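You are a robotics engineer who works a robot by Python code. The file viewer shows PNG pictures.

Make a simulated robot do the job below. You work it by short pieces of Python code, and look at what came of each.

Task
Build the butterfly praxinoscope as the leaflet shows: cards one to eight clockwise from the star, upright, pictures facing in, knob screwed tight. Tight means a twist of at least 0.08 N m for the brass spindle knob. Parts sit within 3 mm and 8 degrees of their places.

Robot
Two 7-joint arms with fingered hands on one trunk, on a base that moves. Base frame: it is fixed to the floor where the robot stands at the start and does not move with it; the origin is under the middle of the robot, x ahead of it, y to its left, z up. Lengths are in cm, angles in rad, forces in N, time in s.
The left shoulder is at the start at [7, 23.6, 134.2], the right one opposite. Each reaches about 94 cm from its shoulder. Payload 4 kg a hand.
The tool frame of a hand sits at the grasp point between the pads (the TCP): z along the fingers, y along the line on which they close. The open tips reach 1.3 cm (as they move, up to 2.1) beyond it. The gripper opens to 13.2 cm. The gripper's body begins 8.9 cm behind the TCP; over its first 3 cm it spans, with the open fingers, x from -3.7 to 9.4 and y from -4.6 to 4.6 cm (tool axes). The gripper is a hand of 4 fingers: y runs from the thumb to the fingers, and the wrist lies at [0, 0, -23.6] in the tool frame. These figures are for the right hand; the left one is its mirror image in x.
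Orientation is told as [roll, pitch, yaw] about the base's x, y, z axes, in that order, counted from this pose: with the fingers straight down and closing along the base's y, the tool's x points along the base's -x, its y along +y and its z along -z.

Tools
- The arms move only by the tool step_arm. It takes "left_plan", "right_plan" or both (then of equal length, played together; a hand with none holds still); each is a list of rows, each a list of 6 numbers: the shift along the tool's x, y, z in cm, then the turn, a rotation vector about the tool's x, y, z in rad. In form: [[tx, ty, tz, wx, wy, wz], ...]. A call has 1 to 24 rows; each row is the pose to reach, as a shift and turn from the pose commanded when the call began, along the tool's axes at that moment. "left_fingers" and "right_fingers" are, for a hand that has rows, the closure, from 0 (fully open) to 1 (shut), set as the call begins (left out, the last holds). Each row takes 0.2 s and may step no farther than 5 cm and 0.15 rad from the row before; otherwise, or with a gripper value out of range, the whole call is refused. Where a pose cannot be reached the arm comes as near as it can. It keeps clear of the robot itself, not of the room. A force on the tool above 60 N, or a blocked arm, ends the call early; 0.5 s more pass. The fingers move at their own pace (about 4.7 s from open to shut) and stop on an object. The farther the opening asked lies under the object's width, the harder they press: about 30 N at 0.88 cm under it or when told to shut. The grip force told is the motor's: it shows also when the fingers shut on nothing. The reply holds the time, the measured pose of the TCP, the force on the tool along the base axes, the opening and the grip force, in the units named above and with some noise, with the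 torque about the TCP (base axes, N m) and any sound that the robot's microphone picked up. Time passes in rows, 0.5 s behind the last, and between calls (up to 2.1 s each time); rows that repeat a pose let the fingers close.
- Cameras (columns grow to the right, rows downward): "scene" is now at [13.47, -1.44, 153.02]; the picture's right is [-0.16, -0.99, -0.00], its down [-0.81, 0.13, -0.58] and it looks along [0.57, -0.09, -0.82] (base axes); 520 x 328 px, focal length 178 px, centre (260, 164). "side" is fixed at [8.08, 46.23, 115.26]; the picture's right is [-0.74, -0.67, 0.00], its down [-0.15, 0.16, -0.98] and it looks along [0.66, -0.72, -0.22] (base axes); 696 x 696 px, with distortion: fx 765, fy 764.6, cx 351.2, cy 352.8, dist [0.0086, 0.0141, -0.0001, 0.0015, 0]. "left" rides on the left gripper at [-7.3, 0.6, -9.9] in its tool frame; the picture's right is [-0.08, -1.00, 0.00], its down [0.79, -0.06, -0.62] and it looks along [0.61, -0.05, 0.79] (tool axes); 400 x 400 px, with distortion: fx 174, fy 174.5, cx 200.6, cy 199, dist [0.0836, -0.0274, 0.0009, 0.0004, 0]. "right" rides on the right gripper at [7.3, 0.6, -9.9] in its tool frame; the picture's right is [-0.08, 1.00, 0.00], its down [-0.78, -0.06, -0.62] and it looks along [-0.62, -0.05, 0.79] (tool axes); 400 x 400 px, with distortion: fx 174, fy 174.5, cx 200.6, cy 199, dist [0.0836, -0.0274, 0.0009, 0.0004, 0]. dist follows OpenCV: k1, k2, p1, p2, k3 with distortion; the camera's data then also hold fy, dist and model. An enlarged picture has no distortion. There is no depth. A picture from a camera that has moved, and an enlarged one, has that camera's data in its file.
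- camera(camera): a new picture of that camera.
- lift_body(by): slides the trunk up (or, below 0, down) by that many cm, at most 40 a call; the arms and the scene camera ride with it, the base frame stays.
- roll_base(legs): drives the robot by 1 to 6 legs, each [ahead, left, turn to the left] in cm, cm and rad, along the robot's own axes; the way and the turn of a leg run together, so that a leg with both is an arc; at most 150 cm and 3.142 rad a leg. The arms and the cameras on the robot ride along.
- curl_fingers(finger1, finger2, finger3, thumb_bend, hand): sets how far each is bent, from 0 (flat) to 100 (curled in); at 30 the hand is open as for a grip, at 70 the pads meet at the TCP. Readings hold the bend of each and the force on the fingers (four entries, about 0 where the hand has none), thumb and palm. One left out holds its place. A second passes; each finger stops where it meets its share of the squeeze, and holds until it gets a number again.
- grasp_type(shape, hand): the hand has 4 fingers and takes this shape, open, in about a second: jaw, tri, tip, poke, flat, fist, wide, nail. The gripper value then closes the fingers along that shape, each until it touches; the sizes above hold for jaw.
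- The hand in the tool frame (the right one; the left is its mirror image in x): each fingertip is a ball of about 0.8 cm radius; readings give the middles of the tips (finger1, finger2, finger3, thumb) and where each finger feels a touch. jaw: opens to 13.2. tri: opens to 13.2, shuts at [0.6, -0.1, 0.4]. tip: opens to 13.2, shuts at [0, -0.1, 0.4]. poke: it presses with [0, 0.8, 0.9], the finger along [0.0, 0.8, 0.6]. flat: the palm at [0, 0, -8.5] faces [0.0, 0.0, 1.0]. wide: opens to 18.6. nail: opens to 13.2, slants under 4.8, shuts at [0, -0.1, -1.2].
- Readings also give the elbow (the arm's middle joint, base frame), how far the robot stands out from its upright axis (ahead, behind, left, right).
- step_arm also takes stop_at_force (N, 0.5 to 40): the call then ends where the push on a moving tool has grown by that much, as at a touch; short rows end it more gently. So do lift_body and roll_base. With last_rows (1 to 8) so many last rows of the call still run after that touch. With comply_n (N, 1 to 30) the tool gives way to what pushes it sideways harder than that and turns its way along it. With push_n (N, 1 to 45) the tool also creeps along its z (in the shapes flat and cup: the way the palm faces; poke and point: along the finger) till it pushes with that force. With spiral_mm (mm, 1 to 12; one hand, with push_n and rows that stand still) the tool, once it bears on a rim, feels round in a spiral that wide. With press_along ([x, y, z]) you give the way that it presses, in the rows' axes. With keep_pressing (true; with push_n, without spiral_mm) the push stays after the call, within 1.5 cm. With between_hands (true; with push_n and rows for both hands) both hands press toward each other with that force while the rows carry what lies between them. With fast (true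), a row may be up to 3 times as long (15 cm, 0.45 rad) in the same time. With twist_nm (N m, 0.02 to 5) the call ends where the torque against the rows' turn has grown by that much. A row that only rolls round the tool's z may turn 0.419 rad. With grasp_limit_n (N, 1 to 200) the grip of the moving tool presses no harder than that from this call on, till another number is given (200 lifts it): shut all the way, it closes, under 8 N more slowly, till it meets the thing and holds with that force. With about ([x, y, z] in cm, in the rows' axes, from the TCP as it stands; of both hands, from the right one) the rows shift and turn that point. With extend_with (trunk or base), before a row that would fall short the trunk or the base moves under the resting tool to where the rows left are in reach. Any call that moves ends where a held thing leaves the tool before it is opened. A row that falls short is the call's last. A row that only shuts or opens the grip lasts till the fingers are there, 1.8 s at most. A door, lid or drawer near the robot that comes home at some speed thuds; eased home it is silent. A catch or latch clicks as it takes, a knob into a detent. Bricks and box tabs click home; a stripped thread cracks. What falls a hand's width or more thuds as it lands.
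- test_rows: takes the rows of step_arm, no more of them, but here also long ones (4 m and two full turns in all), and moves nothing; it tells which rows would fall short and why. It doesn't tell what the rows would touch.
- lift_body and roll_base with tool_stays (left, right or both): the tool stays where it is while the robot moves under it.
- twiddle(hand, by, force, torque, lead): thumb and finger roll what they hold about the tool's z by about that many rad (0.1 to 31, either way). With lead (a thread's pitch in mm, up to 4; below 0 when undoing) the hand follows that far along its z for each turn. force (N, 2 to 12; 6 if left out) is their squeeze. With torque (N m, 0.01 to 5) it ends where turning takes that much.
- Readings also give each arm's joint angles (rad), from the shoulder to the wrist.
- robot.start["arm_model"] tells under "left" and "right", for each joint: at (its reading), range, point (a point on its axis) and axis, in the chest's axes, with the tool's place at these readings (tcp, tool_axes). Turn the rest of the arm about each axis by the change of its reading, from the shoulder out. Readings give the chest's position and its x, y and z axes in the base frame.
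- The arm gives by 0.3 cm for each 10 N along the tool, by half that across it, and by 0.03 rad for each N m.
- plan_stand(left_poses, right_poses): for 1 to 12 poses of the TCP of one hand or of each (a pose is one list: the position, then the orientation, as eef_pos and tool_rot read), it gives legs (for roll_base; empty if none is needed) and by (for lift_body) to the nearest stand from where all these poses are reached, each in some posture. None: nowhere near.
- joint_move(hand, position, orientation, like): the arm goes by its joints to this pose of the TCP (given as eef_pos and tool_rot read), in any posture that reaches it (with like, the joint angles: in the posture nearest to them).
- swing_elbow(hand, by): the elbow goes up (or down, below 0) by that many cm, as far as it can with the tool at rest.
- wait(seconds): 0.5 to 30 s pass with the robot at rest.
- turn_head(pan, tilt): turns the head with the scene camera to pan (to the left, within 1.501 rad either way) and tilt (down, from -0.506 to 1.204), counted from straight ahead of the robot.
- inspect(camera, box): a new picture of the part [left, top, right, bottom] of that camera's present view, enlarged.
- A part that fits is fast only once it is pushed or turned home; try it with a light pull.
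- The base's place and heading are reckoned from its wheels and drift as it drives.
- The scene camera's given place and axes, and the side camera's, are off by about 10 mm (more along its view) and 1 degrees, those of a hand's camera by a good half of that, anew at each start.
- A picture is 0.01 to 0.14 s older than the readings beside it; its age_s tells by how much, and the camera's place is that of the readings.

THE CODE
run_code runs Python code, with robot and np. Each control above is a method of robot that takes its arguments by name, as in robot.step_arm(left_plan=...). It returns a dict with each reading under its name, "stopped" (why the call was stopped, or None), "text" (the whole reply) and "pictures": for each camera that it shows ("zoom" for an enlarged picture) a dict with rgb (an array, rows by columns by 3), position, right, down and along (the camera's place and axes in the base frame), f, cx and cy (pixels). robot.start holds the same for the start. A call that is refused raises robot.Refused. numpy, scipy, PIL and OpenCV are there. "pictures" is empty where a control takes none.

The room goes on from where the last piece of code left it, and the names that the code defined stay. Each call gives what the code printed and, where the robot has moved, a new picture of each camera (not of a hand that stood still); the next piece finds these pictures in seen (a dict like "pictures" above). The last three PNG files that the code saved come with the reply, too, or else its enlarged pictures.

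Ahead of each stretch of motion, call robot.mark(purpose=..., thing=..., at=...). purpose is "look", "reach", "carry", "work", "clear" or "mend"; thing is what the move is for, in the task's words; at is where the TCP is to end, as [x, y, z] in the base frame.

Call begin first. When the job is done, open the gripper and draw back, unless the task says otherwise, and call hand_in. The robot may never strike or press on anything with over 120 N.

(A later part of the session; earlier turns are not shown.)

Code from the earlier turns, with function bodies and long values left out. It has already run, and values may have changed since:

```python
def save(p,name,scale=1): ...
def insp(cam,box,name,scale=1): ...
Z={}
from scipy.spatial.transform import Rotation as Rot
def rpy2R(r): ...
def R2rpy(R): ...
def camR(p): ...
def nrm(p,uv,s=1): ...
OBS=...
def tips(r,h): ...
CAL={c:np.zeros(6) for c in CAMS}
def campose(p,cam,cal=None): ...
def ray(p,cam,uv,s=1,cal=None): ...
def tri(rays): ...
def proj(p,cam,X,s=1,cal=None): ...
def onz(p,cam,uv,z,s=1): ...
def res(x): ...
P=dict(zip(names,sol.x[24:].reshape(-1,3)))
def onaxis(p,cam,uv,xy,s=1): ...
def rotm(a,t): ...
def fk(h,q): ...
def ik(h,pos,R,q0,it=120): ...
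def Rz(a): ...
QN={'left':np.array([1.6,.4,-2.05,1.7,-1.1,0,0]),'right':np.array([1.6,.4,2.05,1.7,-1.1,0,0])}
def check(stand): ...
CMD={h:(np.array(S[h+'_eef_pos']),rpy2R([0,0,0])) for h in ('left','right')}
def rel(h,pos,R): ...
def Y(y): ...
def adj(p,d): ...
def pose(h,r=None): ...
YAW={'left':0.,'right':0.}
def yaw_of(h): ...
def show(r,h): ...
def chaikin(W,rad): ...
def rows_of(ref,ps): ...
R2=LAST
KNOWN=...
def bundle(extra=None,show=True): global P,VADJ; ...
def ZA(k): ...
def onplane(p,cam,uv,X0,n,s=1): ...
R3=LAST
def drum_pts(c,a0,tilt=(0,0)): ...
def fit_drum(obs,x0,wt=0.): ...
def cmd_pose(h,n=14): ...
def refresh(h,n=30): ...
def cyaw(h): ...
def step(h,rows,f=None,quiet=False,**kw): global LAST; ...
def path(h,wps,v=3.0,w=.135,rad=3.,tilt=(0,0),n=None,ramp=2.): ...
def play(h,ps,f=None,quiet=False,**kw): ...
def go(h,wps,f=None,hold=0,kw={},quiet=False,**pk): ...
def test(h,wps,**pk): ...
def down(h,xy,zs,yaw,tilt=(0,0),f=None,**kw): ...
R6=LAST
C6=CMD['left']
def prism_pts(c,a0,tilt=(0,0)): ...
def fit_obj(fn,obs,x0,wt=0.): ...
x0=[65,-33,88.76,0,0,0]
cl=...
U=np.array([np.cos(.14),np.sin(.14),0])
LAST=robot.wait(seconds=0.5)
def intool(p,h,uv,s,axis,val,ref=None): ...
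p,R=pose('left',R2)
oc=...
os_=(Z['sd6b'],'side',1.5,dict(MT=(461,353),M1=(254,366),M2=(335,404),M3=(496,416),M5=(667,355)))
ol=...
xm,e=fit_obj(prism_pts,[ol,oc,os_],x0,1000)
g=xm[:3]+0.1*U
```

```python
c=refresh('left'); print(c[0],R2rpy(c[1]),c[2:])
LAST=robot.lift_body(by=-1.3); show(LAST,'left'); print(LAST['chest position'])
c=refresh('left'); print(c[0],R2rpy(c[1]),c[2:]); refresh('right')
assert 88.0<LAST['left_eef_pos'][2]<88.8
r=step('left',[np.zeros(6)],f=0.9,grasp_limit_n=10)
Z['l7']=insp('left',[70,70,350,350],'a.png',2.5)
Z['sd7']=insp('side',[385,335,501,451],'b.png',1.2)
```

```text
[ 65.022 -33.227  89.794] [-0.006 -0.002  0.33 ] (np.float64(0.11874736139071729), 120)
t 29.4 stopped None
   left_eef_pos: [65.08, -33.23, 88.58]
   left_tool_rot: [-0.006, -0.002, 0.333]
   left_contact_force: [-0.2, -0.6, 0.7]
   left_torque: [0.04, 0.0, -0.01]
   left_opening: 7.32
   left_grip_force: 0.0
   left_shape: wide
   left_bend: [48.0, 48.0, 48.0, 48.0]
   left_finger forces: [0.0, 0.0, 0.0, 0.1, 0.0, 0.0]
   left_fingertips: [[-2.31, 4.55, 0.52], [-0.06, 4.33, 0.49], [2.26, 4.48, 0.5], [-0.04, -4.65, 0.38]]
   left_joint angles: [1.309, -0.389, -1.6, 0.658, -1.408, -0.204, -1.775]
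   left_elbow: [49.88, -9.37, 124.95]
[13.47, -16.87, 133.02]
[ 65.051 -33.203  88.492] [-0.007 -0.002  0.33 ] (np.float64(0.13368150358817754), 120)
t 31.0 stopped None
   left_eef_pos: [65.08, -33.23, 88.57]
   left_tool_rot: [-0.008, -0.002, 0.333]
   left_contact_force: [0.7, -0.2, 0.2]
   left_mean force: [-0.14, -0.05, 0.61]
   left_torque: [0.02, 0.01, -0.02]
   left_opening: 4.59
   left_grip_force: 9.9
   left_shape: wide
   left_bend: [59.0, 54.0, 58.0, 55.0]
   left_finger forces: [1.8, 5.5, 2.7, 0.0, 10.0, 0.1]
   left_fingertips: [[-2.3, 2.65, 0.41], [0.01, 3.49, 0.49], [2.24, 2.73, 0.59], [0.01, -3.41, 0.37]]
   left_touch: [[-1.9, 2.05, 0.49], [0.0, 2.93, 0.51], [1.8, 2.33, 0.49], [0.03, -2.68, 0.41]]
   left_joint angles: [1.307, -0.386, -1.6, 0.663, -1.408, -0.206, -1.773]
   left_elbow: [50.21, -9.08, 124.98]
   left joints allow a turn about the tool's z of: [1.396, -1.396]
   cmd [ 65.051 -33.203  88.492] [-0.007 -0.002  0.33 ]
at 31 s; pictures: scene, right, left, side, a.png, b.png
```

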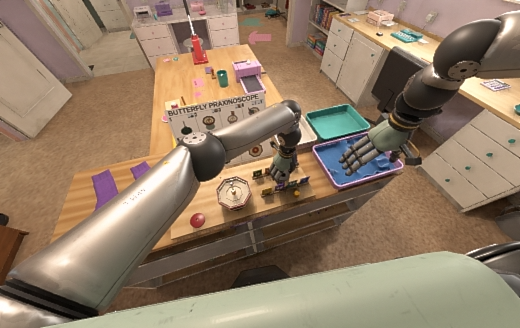

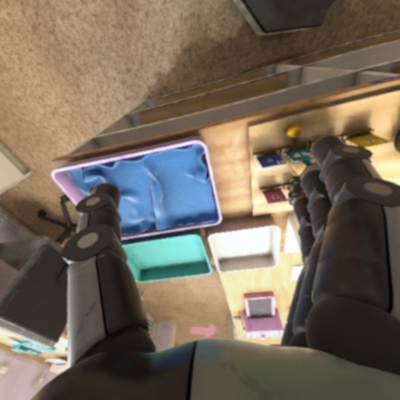

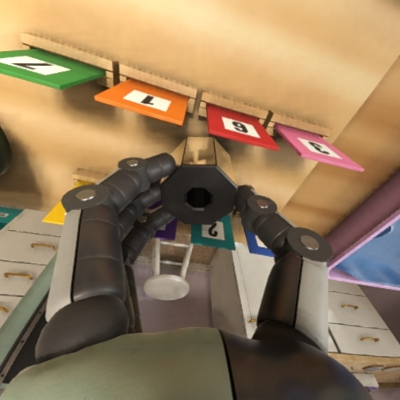

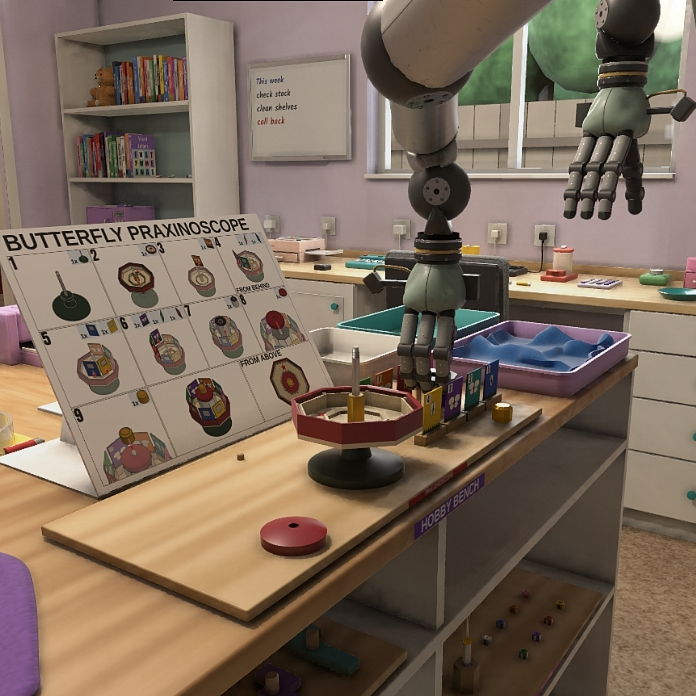

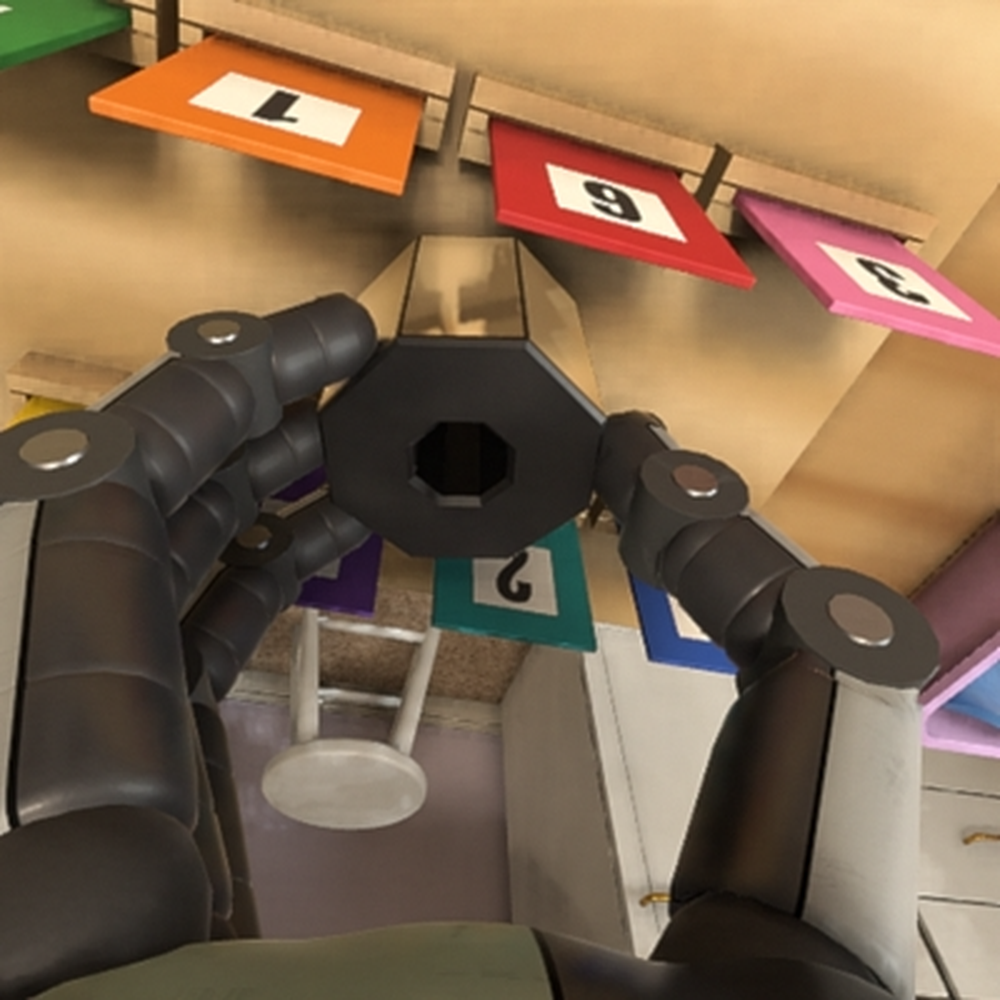

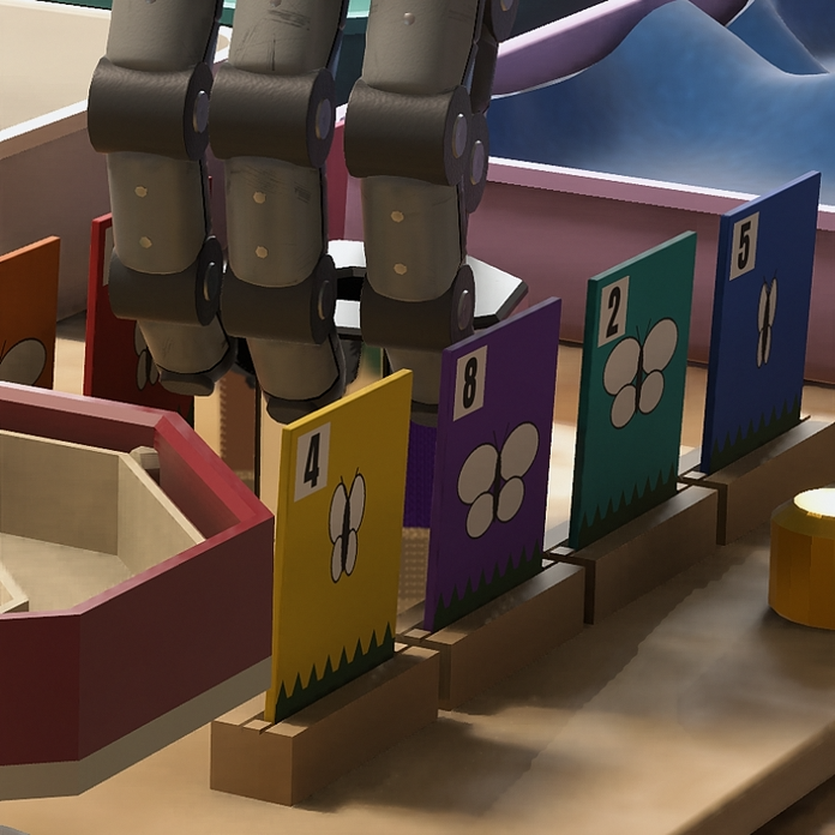

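```python
p=CMD['left'][0].copy()
wp=[[p[0]-.15,p[1]+1.2,97,.33],[64.6,-22,103.5,.7],[63,16,103.5,1.55]]
test('left',wp,v=3.2,rad=5)
qa=np.array(LAST['right_joint angles']); ch=np.array(LAST['chest position'])
tgt=np.array([66,-30,105.]); qb=ik('right',tgt-ch,rpy2R([0,0,1.71]),QN['right'])[0]; print(qb)
for t in np.linspace(0,1,9):
    p_,R,pts,_=fk('right',qa+(qb-qa)*t); print(p_+ch,R[:,2],pts[3]+ch)
```

```text
21 every row is in reach
left fingertips at the last pose, as now bent (base frame): [[60.5, 18.4, 103.0], [59.5, 16.1, 103.0], [60.3, 13.8, 103.0], [66.4, 15.9, 103.2]]
[ 2.033  0.418 -2.14   1.773 -1.127  0.343 -0.399]
[ 51.966 -54.244 110.257] [ 0.004 -0.003 -1.   ] [ 28.851 -68.674 151.382]
[ 51.932 -56.651 108.813] [ 0.077  0.177 -0.981] [ 23.289 -72.681 145.652]
[ 52.89  -54.318 105.812] [ 0.124  0.375 -0.919] [ 21.698 -74.778 138.117]
[ 55.033 -47.958 103.276] [ 0.112  0.548 -0.829] [ 24.405 -74.854 131.103]
[ 57.188 -39.44  102.279] [ 0.031  0.653 -0.757] [ 30.493 -72.98  126.75 ]
[ 58.337 -31.313 102.337] [-0.086  0.655 -0.751] [ 38.123 -69.389 126.393]
[ 58.968 -26.101 102.368] [-0.169  0.537 -0.826] [ 45.107 -64.426 130.239]
[ 60.991 -25.541 102.469] [-0.149  0.308 -0.94 ] [ 49.524 -58.488 137.418]
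[ 66. -30. 105.] [ 0. -0. -1.] [ 50.176 -51.963 146.308]
at 31 s; pictures: scene, side
```

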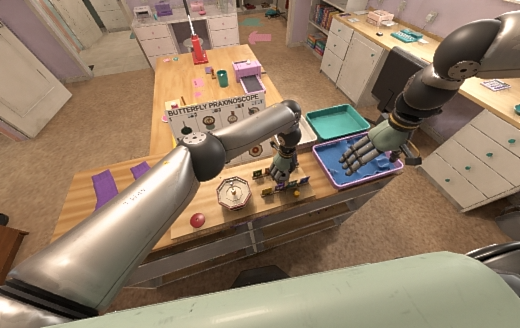

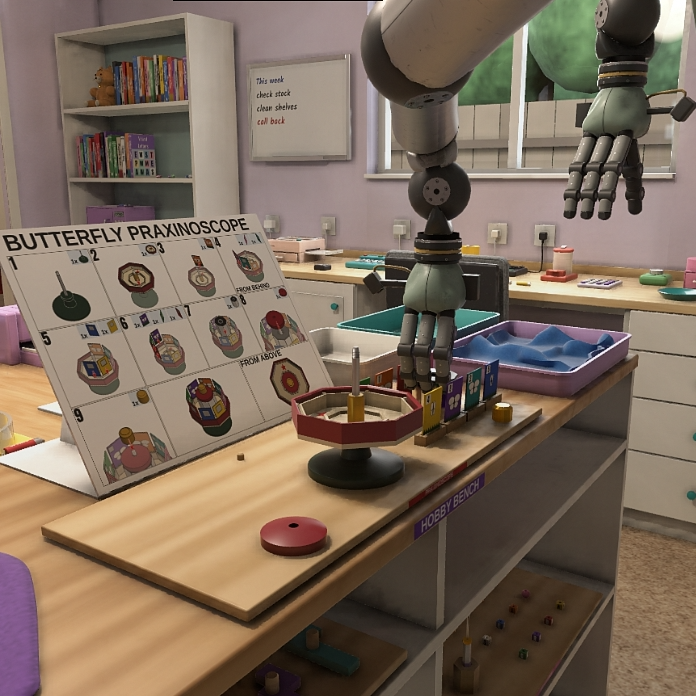

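```python
robot.mark(purpose='carry',thing='mirror prism',at=[63,16,103.5])
LAST=robot.grasp_type(shape='tip',hand='right')
ps=path('left',wp,v=3.2,rad=5)
r=play('left',ps,right_plan=[[0.]*6]*len(ps),right_fingers=0.87); show(r,'right')
Z['l8']=insp('left',[70,70,350,350],'a.png',2.5)
Z['sd8']=insp('side',[540,105,670,235],'b.png',1.2)
Z['r8']=insp('right',[40,70,360,390],'c.png',2.5); R8=LAST; C8=dict(CMD)
```

```text
t 37.3 stopped None
   left_eef_pos: [63.05, 15.99, 103.58]
   left_tool_rot: [0.001, -0.001, 1.547]
   left_contact_force: [-0.4, -1.5, -0.4]
   left_torque: [0.04, 0.01, -0.01]
   left_opening: 4.59
   left_grip_force: 10.2
   left_shape: wide
   left_bend: [59.0, 54.0, 59.0, 55.0]
   left_finger forces: [1.8, 6.1, 2.8, 0.0, 10.3, 0.1]
   left_fingertips: [[-2.3, 2.65, 0.41], [0.04, 3.48, 0.52], [2.24, 2.73, 0.59], [0.05, -3.38, 0.39]]
   left_touch: [[-1.9, 2.17, 0.53], [0.06, 2.93, 0.48], [1.79, 2.31, 0.42], [0.0, -2.7, 0.45]]
   left_joint angles: [2.0, 0.949, -2.098, 1.88, -1.333, 0.18, -0.705]
   left_elbow: [41.03, 33.55, 140.8]
   left joints allow a turn about the tool's z of: [2.269, -3.665]
   right joints allow a turn about the tool's z of: [2.094, -4.014]
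   cmd [ 63.   16.  103.5] [0.   0.   1.55]
t 37.3 stopped None
   right_eef_pos: [52.05, -54.39, 109.95]
   right_tool_rot: [0.003, 0.001, 0.0]
   right_contact_force: [0.3, -0.8, 0.8]
   right_torque: [0.02, 0.01, 0.01]
   right_opening: 1.79
   right_grip_force: 0.1
   right_shape: tip
   right_bend: [2.0, 65.0, 2.0, 64.0]
   right_finger forces: [0.1, 0.0, 0.0, 0.1, 0.0, 0.0]
   right_fingertips: [[2.31, 10.17, -1.14], [0.06, 1.59, 0.46], [-2.36, 10.11, -1.08], [0.08, -1.87, 0.2]]
   right_joint angles: [-0.291, 2.157, 0.251, 2.264, -1.127, 0.365, 0.939]
   right_elbow: [28.4, -69.09, 151.35]
   left joints allow a turn about the tool's z of: [2.269, -3.665]
   right joints allow a turn about the tool's z of: [2.094, -4.014]
at 37 s; pictures: scene, right, left, side, a.png, b.png, c.png
```

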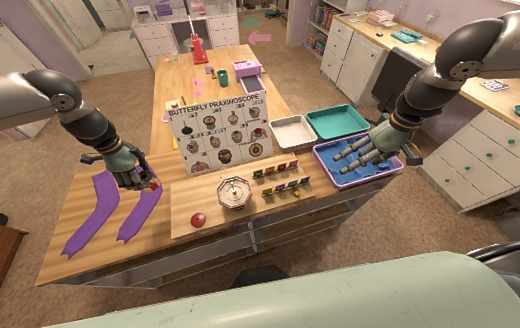

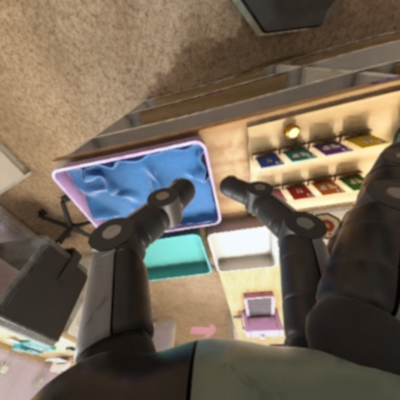

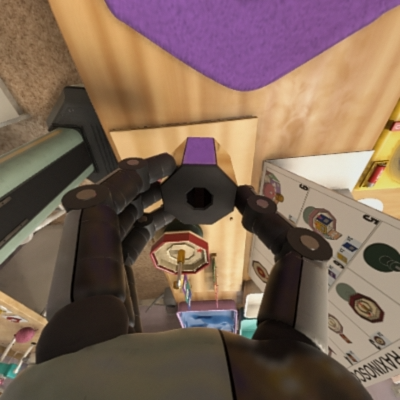

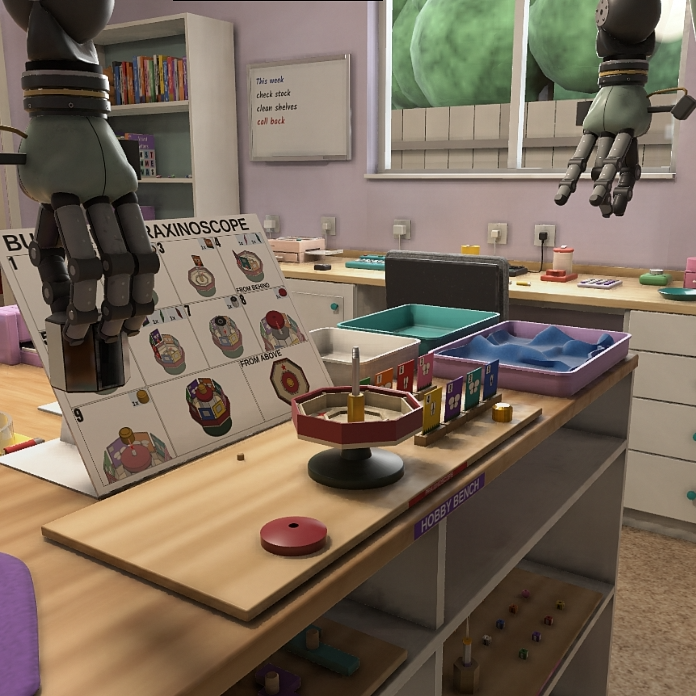

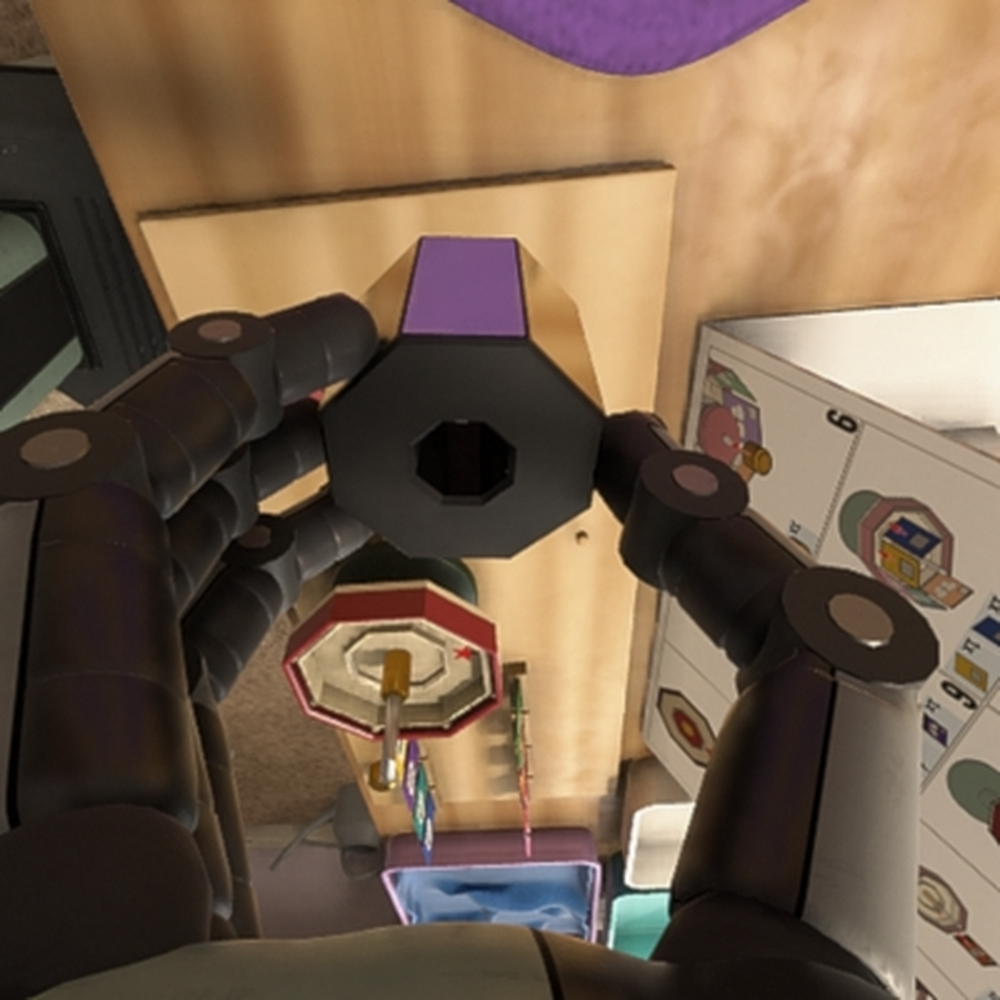

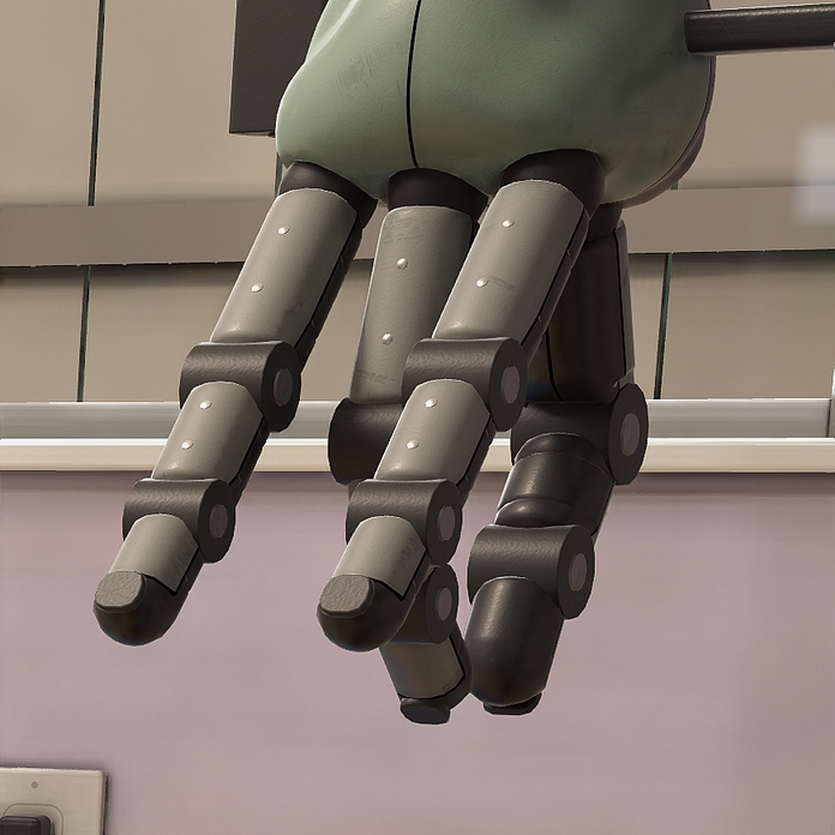

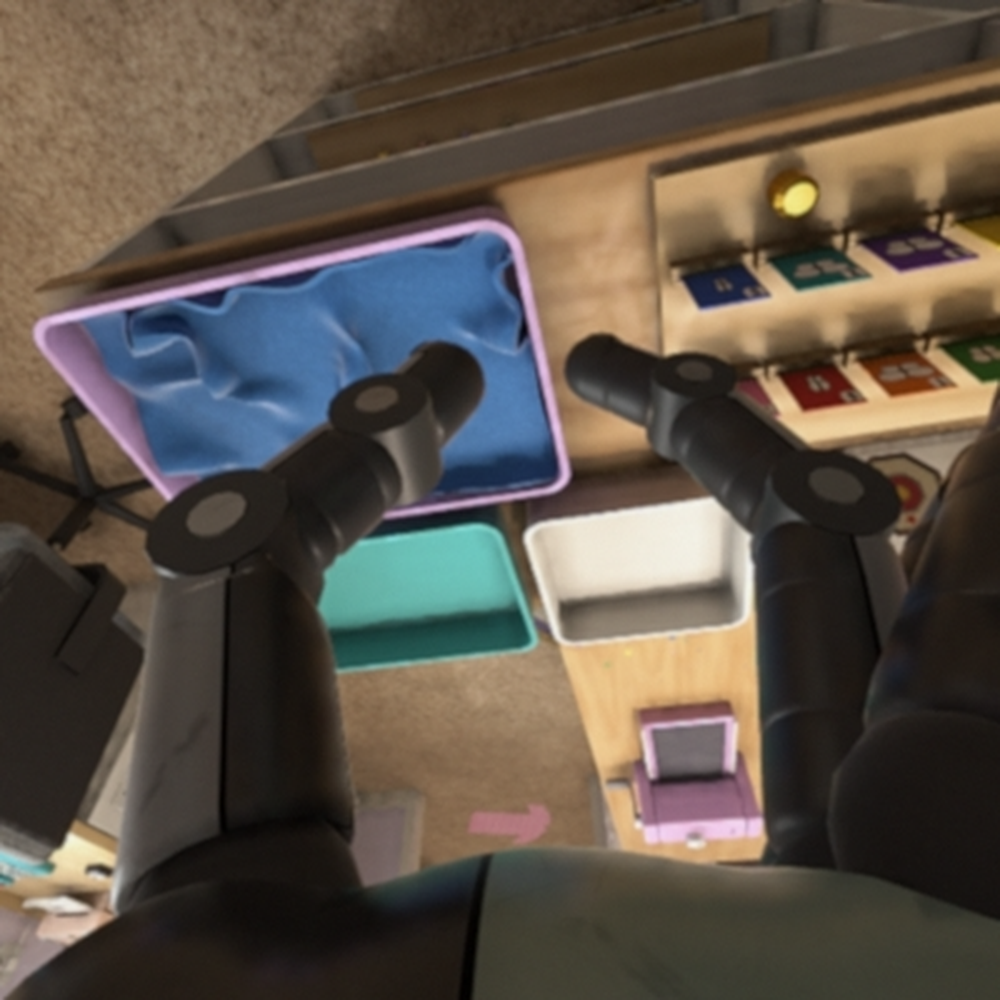

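```python
print('f2 DIP',intool(Z['r8'],'right',(696,371),2.5,0,1.0),'PIP',intool(Z['r8'],'right',(837,489),2.5,0,1.1),'ball',intool(Z['r8'],'right',(600,370),2.5,0,0))
print('t DIP',intool(Z['r8'],'right',(376,398),2.5,0,1.17),'PIP',intool(Z['r8'],'right',(216,514),2.5,0,1.27),'ball',intool(Z['r8'],'right',(446,381),2.5,0,0))
CC={i:(P['c%dL'%i]+P['c%dR'%i])/2 for i in range(1,9)}
c=CC[1]; ch=np.array(LAST['chest position'])
robot.mark(purpose='reach',thing='card one',at=[float(c[0]),float(c[1]),89.2])
tgt=np.array([c[0]-1,c[1]-.5,105.5]); qb=ik('right',tgt-ch,rpy2R([0,0,1.71]),QN['right'])[0]; print(qb)
LAST=robot.joint_move(hand='right',position=list(map(float,tgt)),orientation=[0,0,1.71],like=list(map(float,qb))); show(LAST,'right')
YAW['right']=1.71; c_=refresh('right'); print(c_[0],R2rpy(c_[1]),c_[2:]); print(LAST['chest position'],LAST['left_eef_pos'])
```

```text
f2 DIP [ 1.     3.502 -1.539] PIP [ 1.1    4.629 -4.756] ball [0.    1.948 0.134]
t DIP [ 1.17  -2.462 -2.027] PIP [ 1.27  -4.31  -4.817] ball [ 0.    -1.508  0.069]
[ 2.029  0.352 -2.148  1.66  -1.126  0.394 -0.439]
t 43.5 stopped None
   right_eef_pos: [68.29, -28.57, 105.42]
   right_tool_rot: [0.005, -0.002, 1.706]
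   right_contact_force: [0.3, 0.2, -0.2]
   right_torque: [-0.04, -0.01, 0.01]
   right_opening: 1.79
   right_grip_force: 0.0
   right_shape: tip
   right_bend: [2.0, 65.0, 2.0, 64.0]
   right_finger forces: [0.1, 0.1, 0.0, 0.0, 0.0, 0.0]
   right_fingertips: [[2.31, 10.17, -1.14], [0.06, 1.59, 0.46], [-2.36, 10.11, -1.08], [0.08, -1.87, 0.2]]
   right_joint angles: [2.021, 0.368, -2.115, 1.674, -1.157, 0.38, -0.436]
   right_elbow: [50.92, -50.39, 145.72]
[ 68.392 -28.585 105.444] [ 0.001 -0.     1.711] (np.float64(0.15277325449942936), 120)
[13.45, -16.5, 132.9] [63.05, 16.19, 103.37]
at 44 s; pictures: scene, right, side
```

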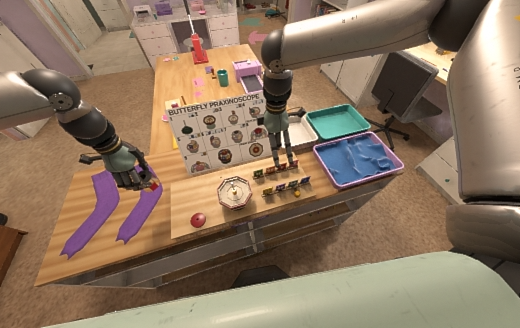

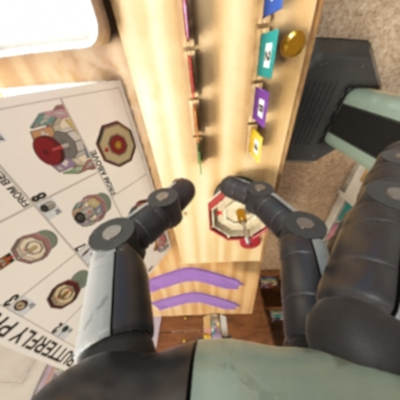

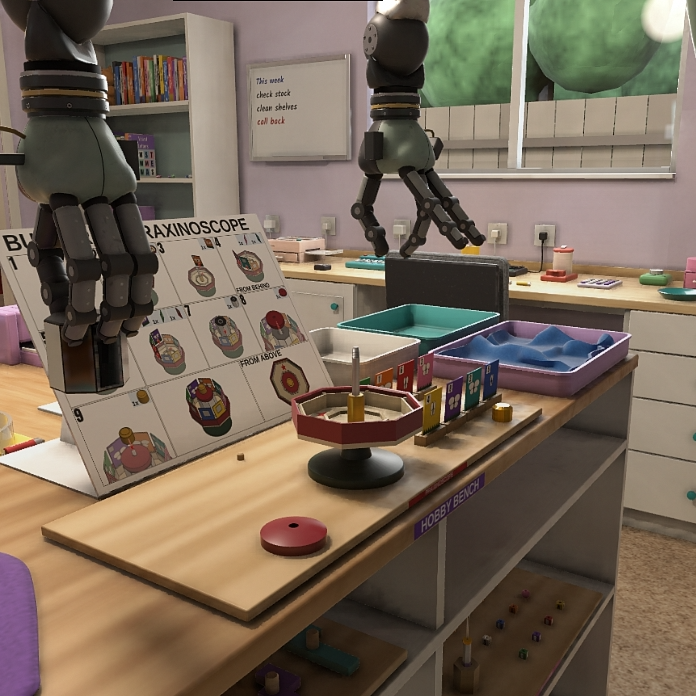

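```python
R9=LAST; C9=dict(CMD)
Z['r9']=insp('right',[110,10,350,250],'a.png',2.5)
Z['sd9']=insp('side',[345,150,495,300],'b.png',1.5)
Z['sc9']=insp('scene',[212,148,318,215],'c.png',2)
ks=['c%d%s'%(i,e) for i in (7,1,6,4,8,2) for e in 'LR']+['KT','ST','PT','CH']
print({n:np.round(proj(Z['r9'],'right',P[n],2.5)).tolist() for n in ks})
T9=CMD['right'][0]+np.array(R9['right_fingertips'])@CMD['right'][1].T
print(proj(Z['sd9'],'side',T9,1.5),proj(Z['sc9'],'scene',T9,2),proj(Z['r9'],'right',T9,2.5))
```

```text
{'c7L': [383.0, 669.0], 'c7R': [373.0, 570.0], 'c1L': [369.0, 531.0], 'c1R': [357.0, 402.0], 'c6L': [352.0, 351.0], 'c6R': [335.0, 179.0], 'c4L': [626.0, 623.0], 'c4R': [640.0, 514.0], 'c8L': [645.0, 471.0], 'c8R': [663.0, 330.0], 'c2L': [670.0, 272.0], 'c2R': [695.0, 80.0], 'KT': [767.0, 139.0], 'ST': [584.0, 962.0], 'PT': [314.0, 843.0], 'CH': [594.0, 966.0]}
[[926.443 628.806]
 [421.193 706.686]
 [801.128 652.76 ]
 [254.894 681.564]] [[778.998 138.508]
 [621.835  -2.646]
 [644.532 173.848]
 [590.631 -74.888]] [[1179.509  572.275]
 [ 494.188  701.736]
 [1015.543  836.688]
 [ 291.027  723.781]]
at 44 s; pictures: a.png, b.png, c.png
```

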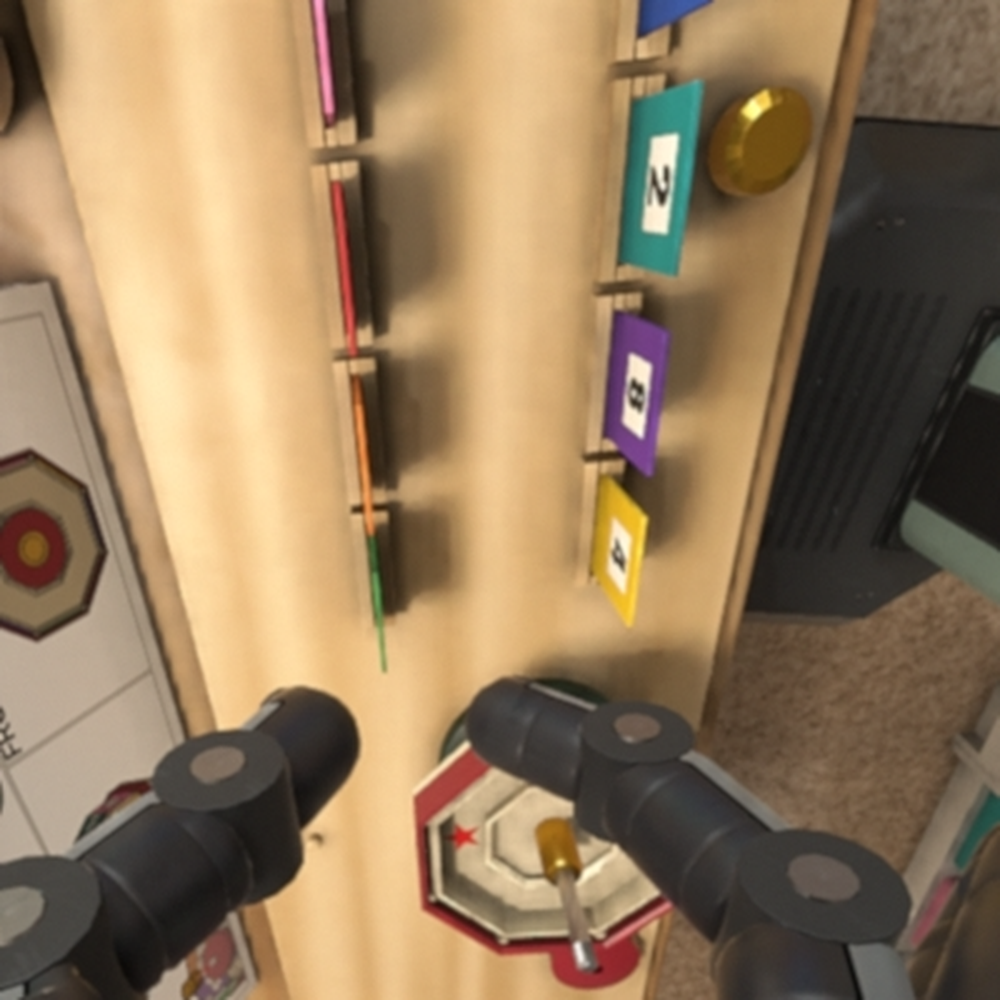

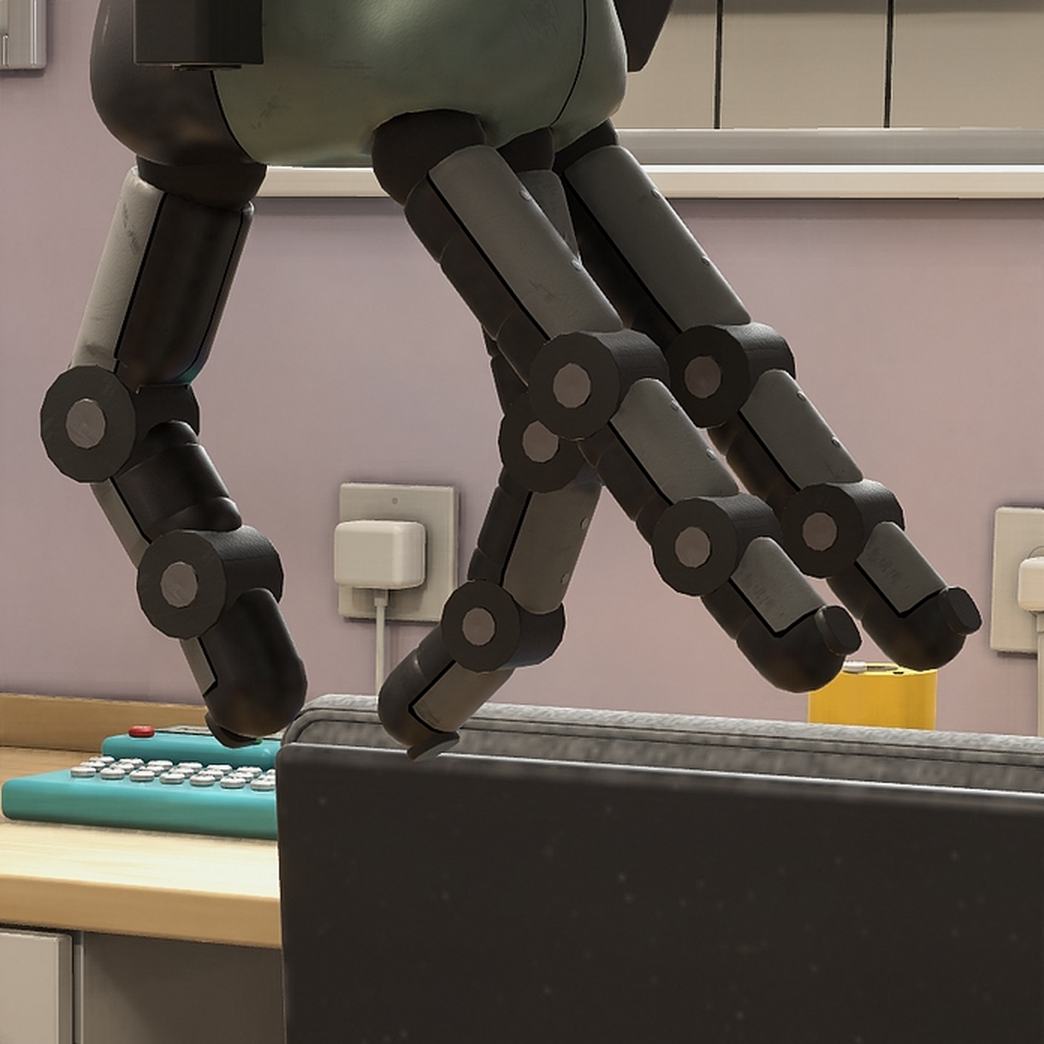

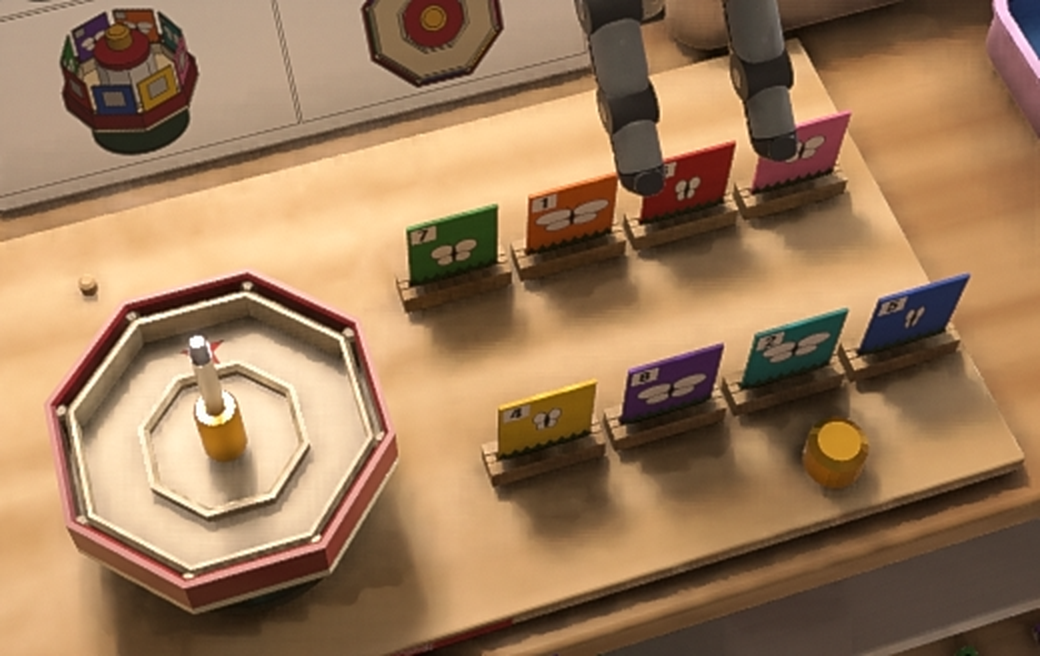

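```python
TN={'right':(np.array([7.3,.6,-9.9]),Rot.from_rotvec([-0.504,-0.546,1.581]).as_matrix()),'left':(np.array([-7.3,.6,-9.9]),Rot.from_rotvec([-0.504,0.546,-1.581]).as_matrix())}
def tcp_from_pic(p,h):
    R=camR(p)@TN[h][1].T; return np.array(p['position'])-R@TN[h][0],R
for k,h,C,rr in (('l6b','left',C6,R6),('l8','left',C8['left'],R8),('r8','right',C8['right'],R8),('r9','right',C9['right'],R9)):
    t=tcp_from_pic(Z[k],h); print(k,t[0]-C[0],R2rpy(t[1])-R2rpy(C[1]),np.array(rr[h+'_eef_pos'])-C[0])
OBS['r9']=('right',2.5,dict(c7L=(384,671),c1L=(371,535),c6L=(353,354),c6R=(337,181),c3L=(331,120),c4L=(630,626),c4R=(644,516),c8L=(650,475),c8R=(667,333),c2L=(675,275),c2R=(700,81),KT=(773,139),ST=(587,963),PT=(314,843)))
OBS['sc9']=('scene',2,dict(ST=(198,343),PT=(87,284),KT=(839,441),c7L=(406,229),c7R=(498,206),c1L=(528,197),c1R=(617,174),c6R=(735,143),c3R=(850,113),c4L=(498,407),c4R=(597,382),c8L=(629,371),c8R=(724,344),c2L=(757,335),c2R=(848,310),c5L=(880,300),c5R=(970,275),Bnr=(1024,460)))
OBS['l6']=('left',2.5,cl)
def tipw(k,h,t):
    p,R=tcp_from_pic(Z[k],h); return p+R@np.array(t)
T9b=tips(R9,'right'); T9m=(T9+T9b)/2
KNOWN+=[('sd9','side',1.5,(924,623),T9m[0]),('sd9','side',1.5,(422,705),T9m[1]),('sd9','side',1.5,(797,646),T9m[2]),('sd9','side',1.5,(255,686),T9m[3]),('sc9','scene',2,(640,171),T9m[2]),('sc9','scene',2,(773,137),T9m[0])]
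HANDK=[('r9','right',2.5,(512,722),[0.03,1.59,.47]),('r9','right',2.5,(305,742),[0.04,-1.87,.24]),('l6b','left',2.5,(228,461),[-2.3,4.64,.5]),('l6b','left',2.5,(244,563),[0,4.66,.48]),('l6b','left',2.5,(692,590),[0,-4.94,.4])]
def extra(Pp,cal):
    return np.concatenate([(proj(Z[k],h,tipw(k,h,t),s,cal)-uv)/3. for k,h,s,uv,t in HANDK])
bundle(extra,show=['ST','CH','KT','Bnr','c1L','c1R','c5L','c5R'])
print(extra(P,CAL)*3)
```

```text
l6b [ 0.036 -0.061 -0.208] [0.004 0.001 0.001] [0.075 0.145 0.02 ]
l8 [ 0.123 -0.093 -0.2  ] [ 0.002  0.    -0.003] [ 0.05 -0.01  0.08]
r8 [-0.153  0.185  0.068] [-0.001 -0.001  0.002] [-0.028 -0.087  0.022]
r9 [-0.092  0.041  0.056] [ 0.005 -0.002 -0.006] [-0.102  0.015 -0.024]
scene [-0.031 -0.681 -1.124  0.009 -0.013  0.013]
side [ 0.033  0.705  1.033 -0.009  0.003  0.002]
left [ 0.189 -0.126 -1.138 -0.005 -0.008  0.01 ]
right [-0.478  0.14  -0.217 -0.005 -0.008  0.001]
cost 132.612004670268 448 shift [-0.127  0.117  0.002]
(13.47, -1.44, 153.02) [ 0.001 -0.005  0.019  0.001  0.    -0.   ]
(26.55, -18.06, 152.89) [ 0.005  0.003 -0.006 -0.    -0.     0.   ]
(26.65, -18.28, 153.0) [ 0.033  0.005 -0.033 -0.     0.    -0.   ]
(26.65, -17.82, 151.63) [-0.006  0.002 -0.006  0.    -0.    -0.   ]
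(31.75, -37.08, 120.92) [ 0.023 -0.002  0.014 -0.    -0.    -0.   ]
(55.04, 9.49, 125.94) [-0.02   0.004 -0.008  0.     0.    -0.001]
(68.22, -7.42, 125.84) [-0.065  0.05   0.01  -0.     0.     0.002]
(68.74, -35.87, 115.39) [-0.012 -0.046 -0.015 -0.     0.     0.   ]
(72.1, -26.27, 102.72) [-0.022  0.011  0.057 -0.     0.001 -0.001]
(73.19, 8.06, 99.09) [-0.021  0.028  0.002  0.    -0.    -0.001]
Bnr [ 56.08  -45.745  83.153] [0.059 0.075 0.086]
CH [53.291  3.637 84.632] [0.048 0.038 0.047]
KT [ 57.352 -37.509  85.261] [0.045 0.051 0.047]
ST [ 59.925 -12.013  96.791] [0.035 0.033 0.037]
c1L [ 69.152 -26.153  89.466] [0.038 0.038 0.035]
c1R [ 69.725 -30.283  89.453] [0.041 0.042 0.036]
c5L [ 61.461 -39.743  89.455] [0.045 0.052 0.037]
c5R [ 62.009 -43.859  89.45 ] [0.049 0.058 0.037]
sd_hl [ 1.099 -4.035]
sd_hl [-0.706 -4.821]
sd_hl [10.487  2.401]
sd_hr [-3.068 -7.551]
sd_hr [ 0.016 -3.69 ]
sd_hr [  0.778 -11.679]
sd_hr [ 4.203 -1.739]
sd_h2 [-1.512 -2.455]
sd_h2 [1.079 0.129]
sd_h2 [ 2.46  -4.868]
sd_h2 [-6.192  1.424]
sc2 [0.374 1.434]
sc2 [-4.316  0.473]
sd9 [1.718 2.702]
sd9 [-1.133  0.033]
sd9 [2.821 3.409]
sd9 [-0.248 -5.516]
sc9 [-0.026  1.952]
sc9 [1.603 0.774]
[-2.578  0.375  0.992  0.776  0.767 -0.328  1.589 -2.053  2.76  -3.579]
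at 44 s; pictures: none, as the robot has not moved
```

```python
WF={'left':(np.zeros(3),np.eye(3)),'right':(np.array([0,-.08,.45]),rotm([1,0,0],.06))}
def wpose(h,C=None):
    p,R=C or CMD[h]; return p+R@WF[h][0],R@WF[h][1]
def from_w(h,pw,Rw):
    R=Rw@WF[h][1].T; return np.array(pw)-R@WF[h][0],R
def path(h,wps,v=3.0,w=.135,rad=3.,tilt=(0,0),n=None,ramp=2.):
    p0,Rc=wpose(h); e=R2rpy(Rc); y0=e[2]+2*np.pi*round((YAW[h]-e[2])/(2*np.pi))
    W=np.array([list(p0)+[y0]+list(e[:2])]+[list(x)+(list(tilt) if len(x)==4 else []) for x in wps],float); C=chaikin(W,rad)
    d=np.diff(C,axis=0); c=np.maximum(np.linalg.norm(d[:,:3],axis=1)/v,np.linalg.norm(d[:,3:],axis=1)/w)+1e-9; s=np.concatenate([[0],np.cumsum(c)])
    n=n or max(2,int(np.ceil(s[-1]+ramp)))
    k=np.arange(n)+.5; sp_=np.minimum(1,np.minimum(k,n-k)/ramp); u=np.cumsum(sp_)/sp_.sum()
    Q=np.stack([np.interp(u*s[-1],s,C[:,j]) for j in range(6)],1)
    return [from_w(h,q[:3],rpy2R([q[4],q[5],q[3]]))+(q[3],) for q in Q]
def down(h,xy,zs,yaw,tilt=(0,0),f=None,**kw):
    return play(h,[from_w(h,[xy[0],xy[1],z],rpy2R([tilt[0],tilt[1],yaw]))+(yaw,) for z in zs],f,**kw)
CC={i:(P['c%dL'%i]+P['c%dR'%i])/2 for i in range(1,9)}; ST=P['ST']; zb=83.15
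d=(CC[7]-CC[3])+(CC[4]-CC[5]); YB=np.arctan2(d[1],d[0]); print(YB,[round(np.linalg.norm(P['c%dL'%i]-P['c%dR'%i]),2) for i in range(1,9)])
c=CC[1]; ZG=88.6
r=go('right',[[c[0],c[1],94,YB],[c[0],c[1],ZG,YB]],v=2.4,rad=3,ramp=3)
Z['r10']=insp('right',[110,90,310,290],'a.png',2.5)
Z['sd10']=insp('side',[330,300,446,416],'b.png',1.2)
print(proj(Z['r10'],'right',[P['c1L'],P['c1R']],2.5))
```

```text
1.7079113995107016 [np.float64(4.17), np.float64(4.14), np.float64(4.23), np.float64(4.18), np.float64(4.15), np.float64(4.17), np.float64(4.14), np.float64(4.15)]
t 45.9 stopped None
   right_eef_pos: [69.38, -28.21, 89.03]
   right_tool_rot: [0.06, 0.002, 1.706]
   right_contact_force: [-0.4, -1.3, 0.4]
   right_torque: [0.0, 0.02, 0.03]
   right_opening: 1.79
   right_grip_force: 0.0
   right_shape: tip
   right_bend: [2.0, 65.0, 2.0, 64.0]
   right_finger forces: [0.1, 0.0, 0.0, 0.0, 0.0, 0.0]
   right_fingertips: [[2.31, 10.17, -1.14], [0.06, 1.59, 0.46], [-2.36, 10.11, -1.08], [0.08, -1.87, 0.2]]
   right_joint angles: [1.674, 0.262, -2.182, 1.405, -1.038, 0.237, -0.548]
   right_elbow: [54.25, -46.79, 134.47]
   right joints allow a turn about the tool's z of: [3.665, -2.618]
   cmd [ 69.386 -28.225  89.054] [ 0.06  -0.     1.708]
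[[496.519 639.987]
 [477.255 398.566]]
at 46 s; pictures: scene, right, side, a.png, b.png
```

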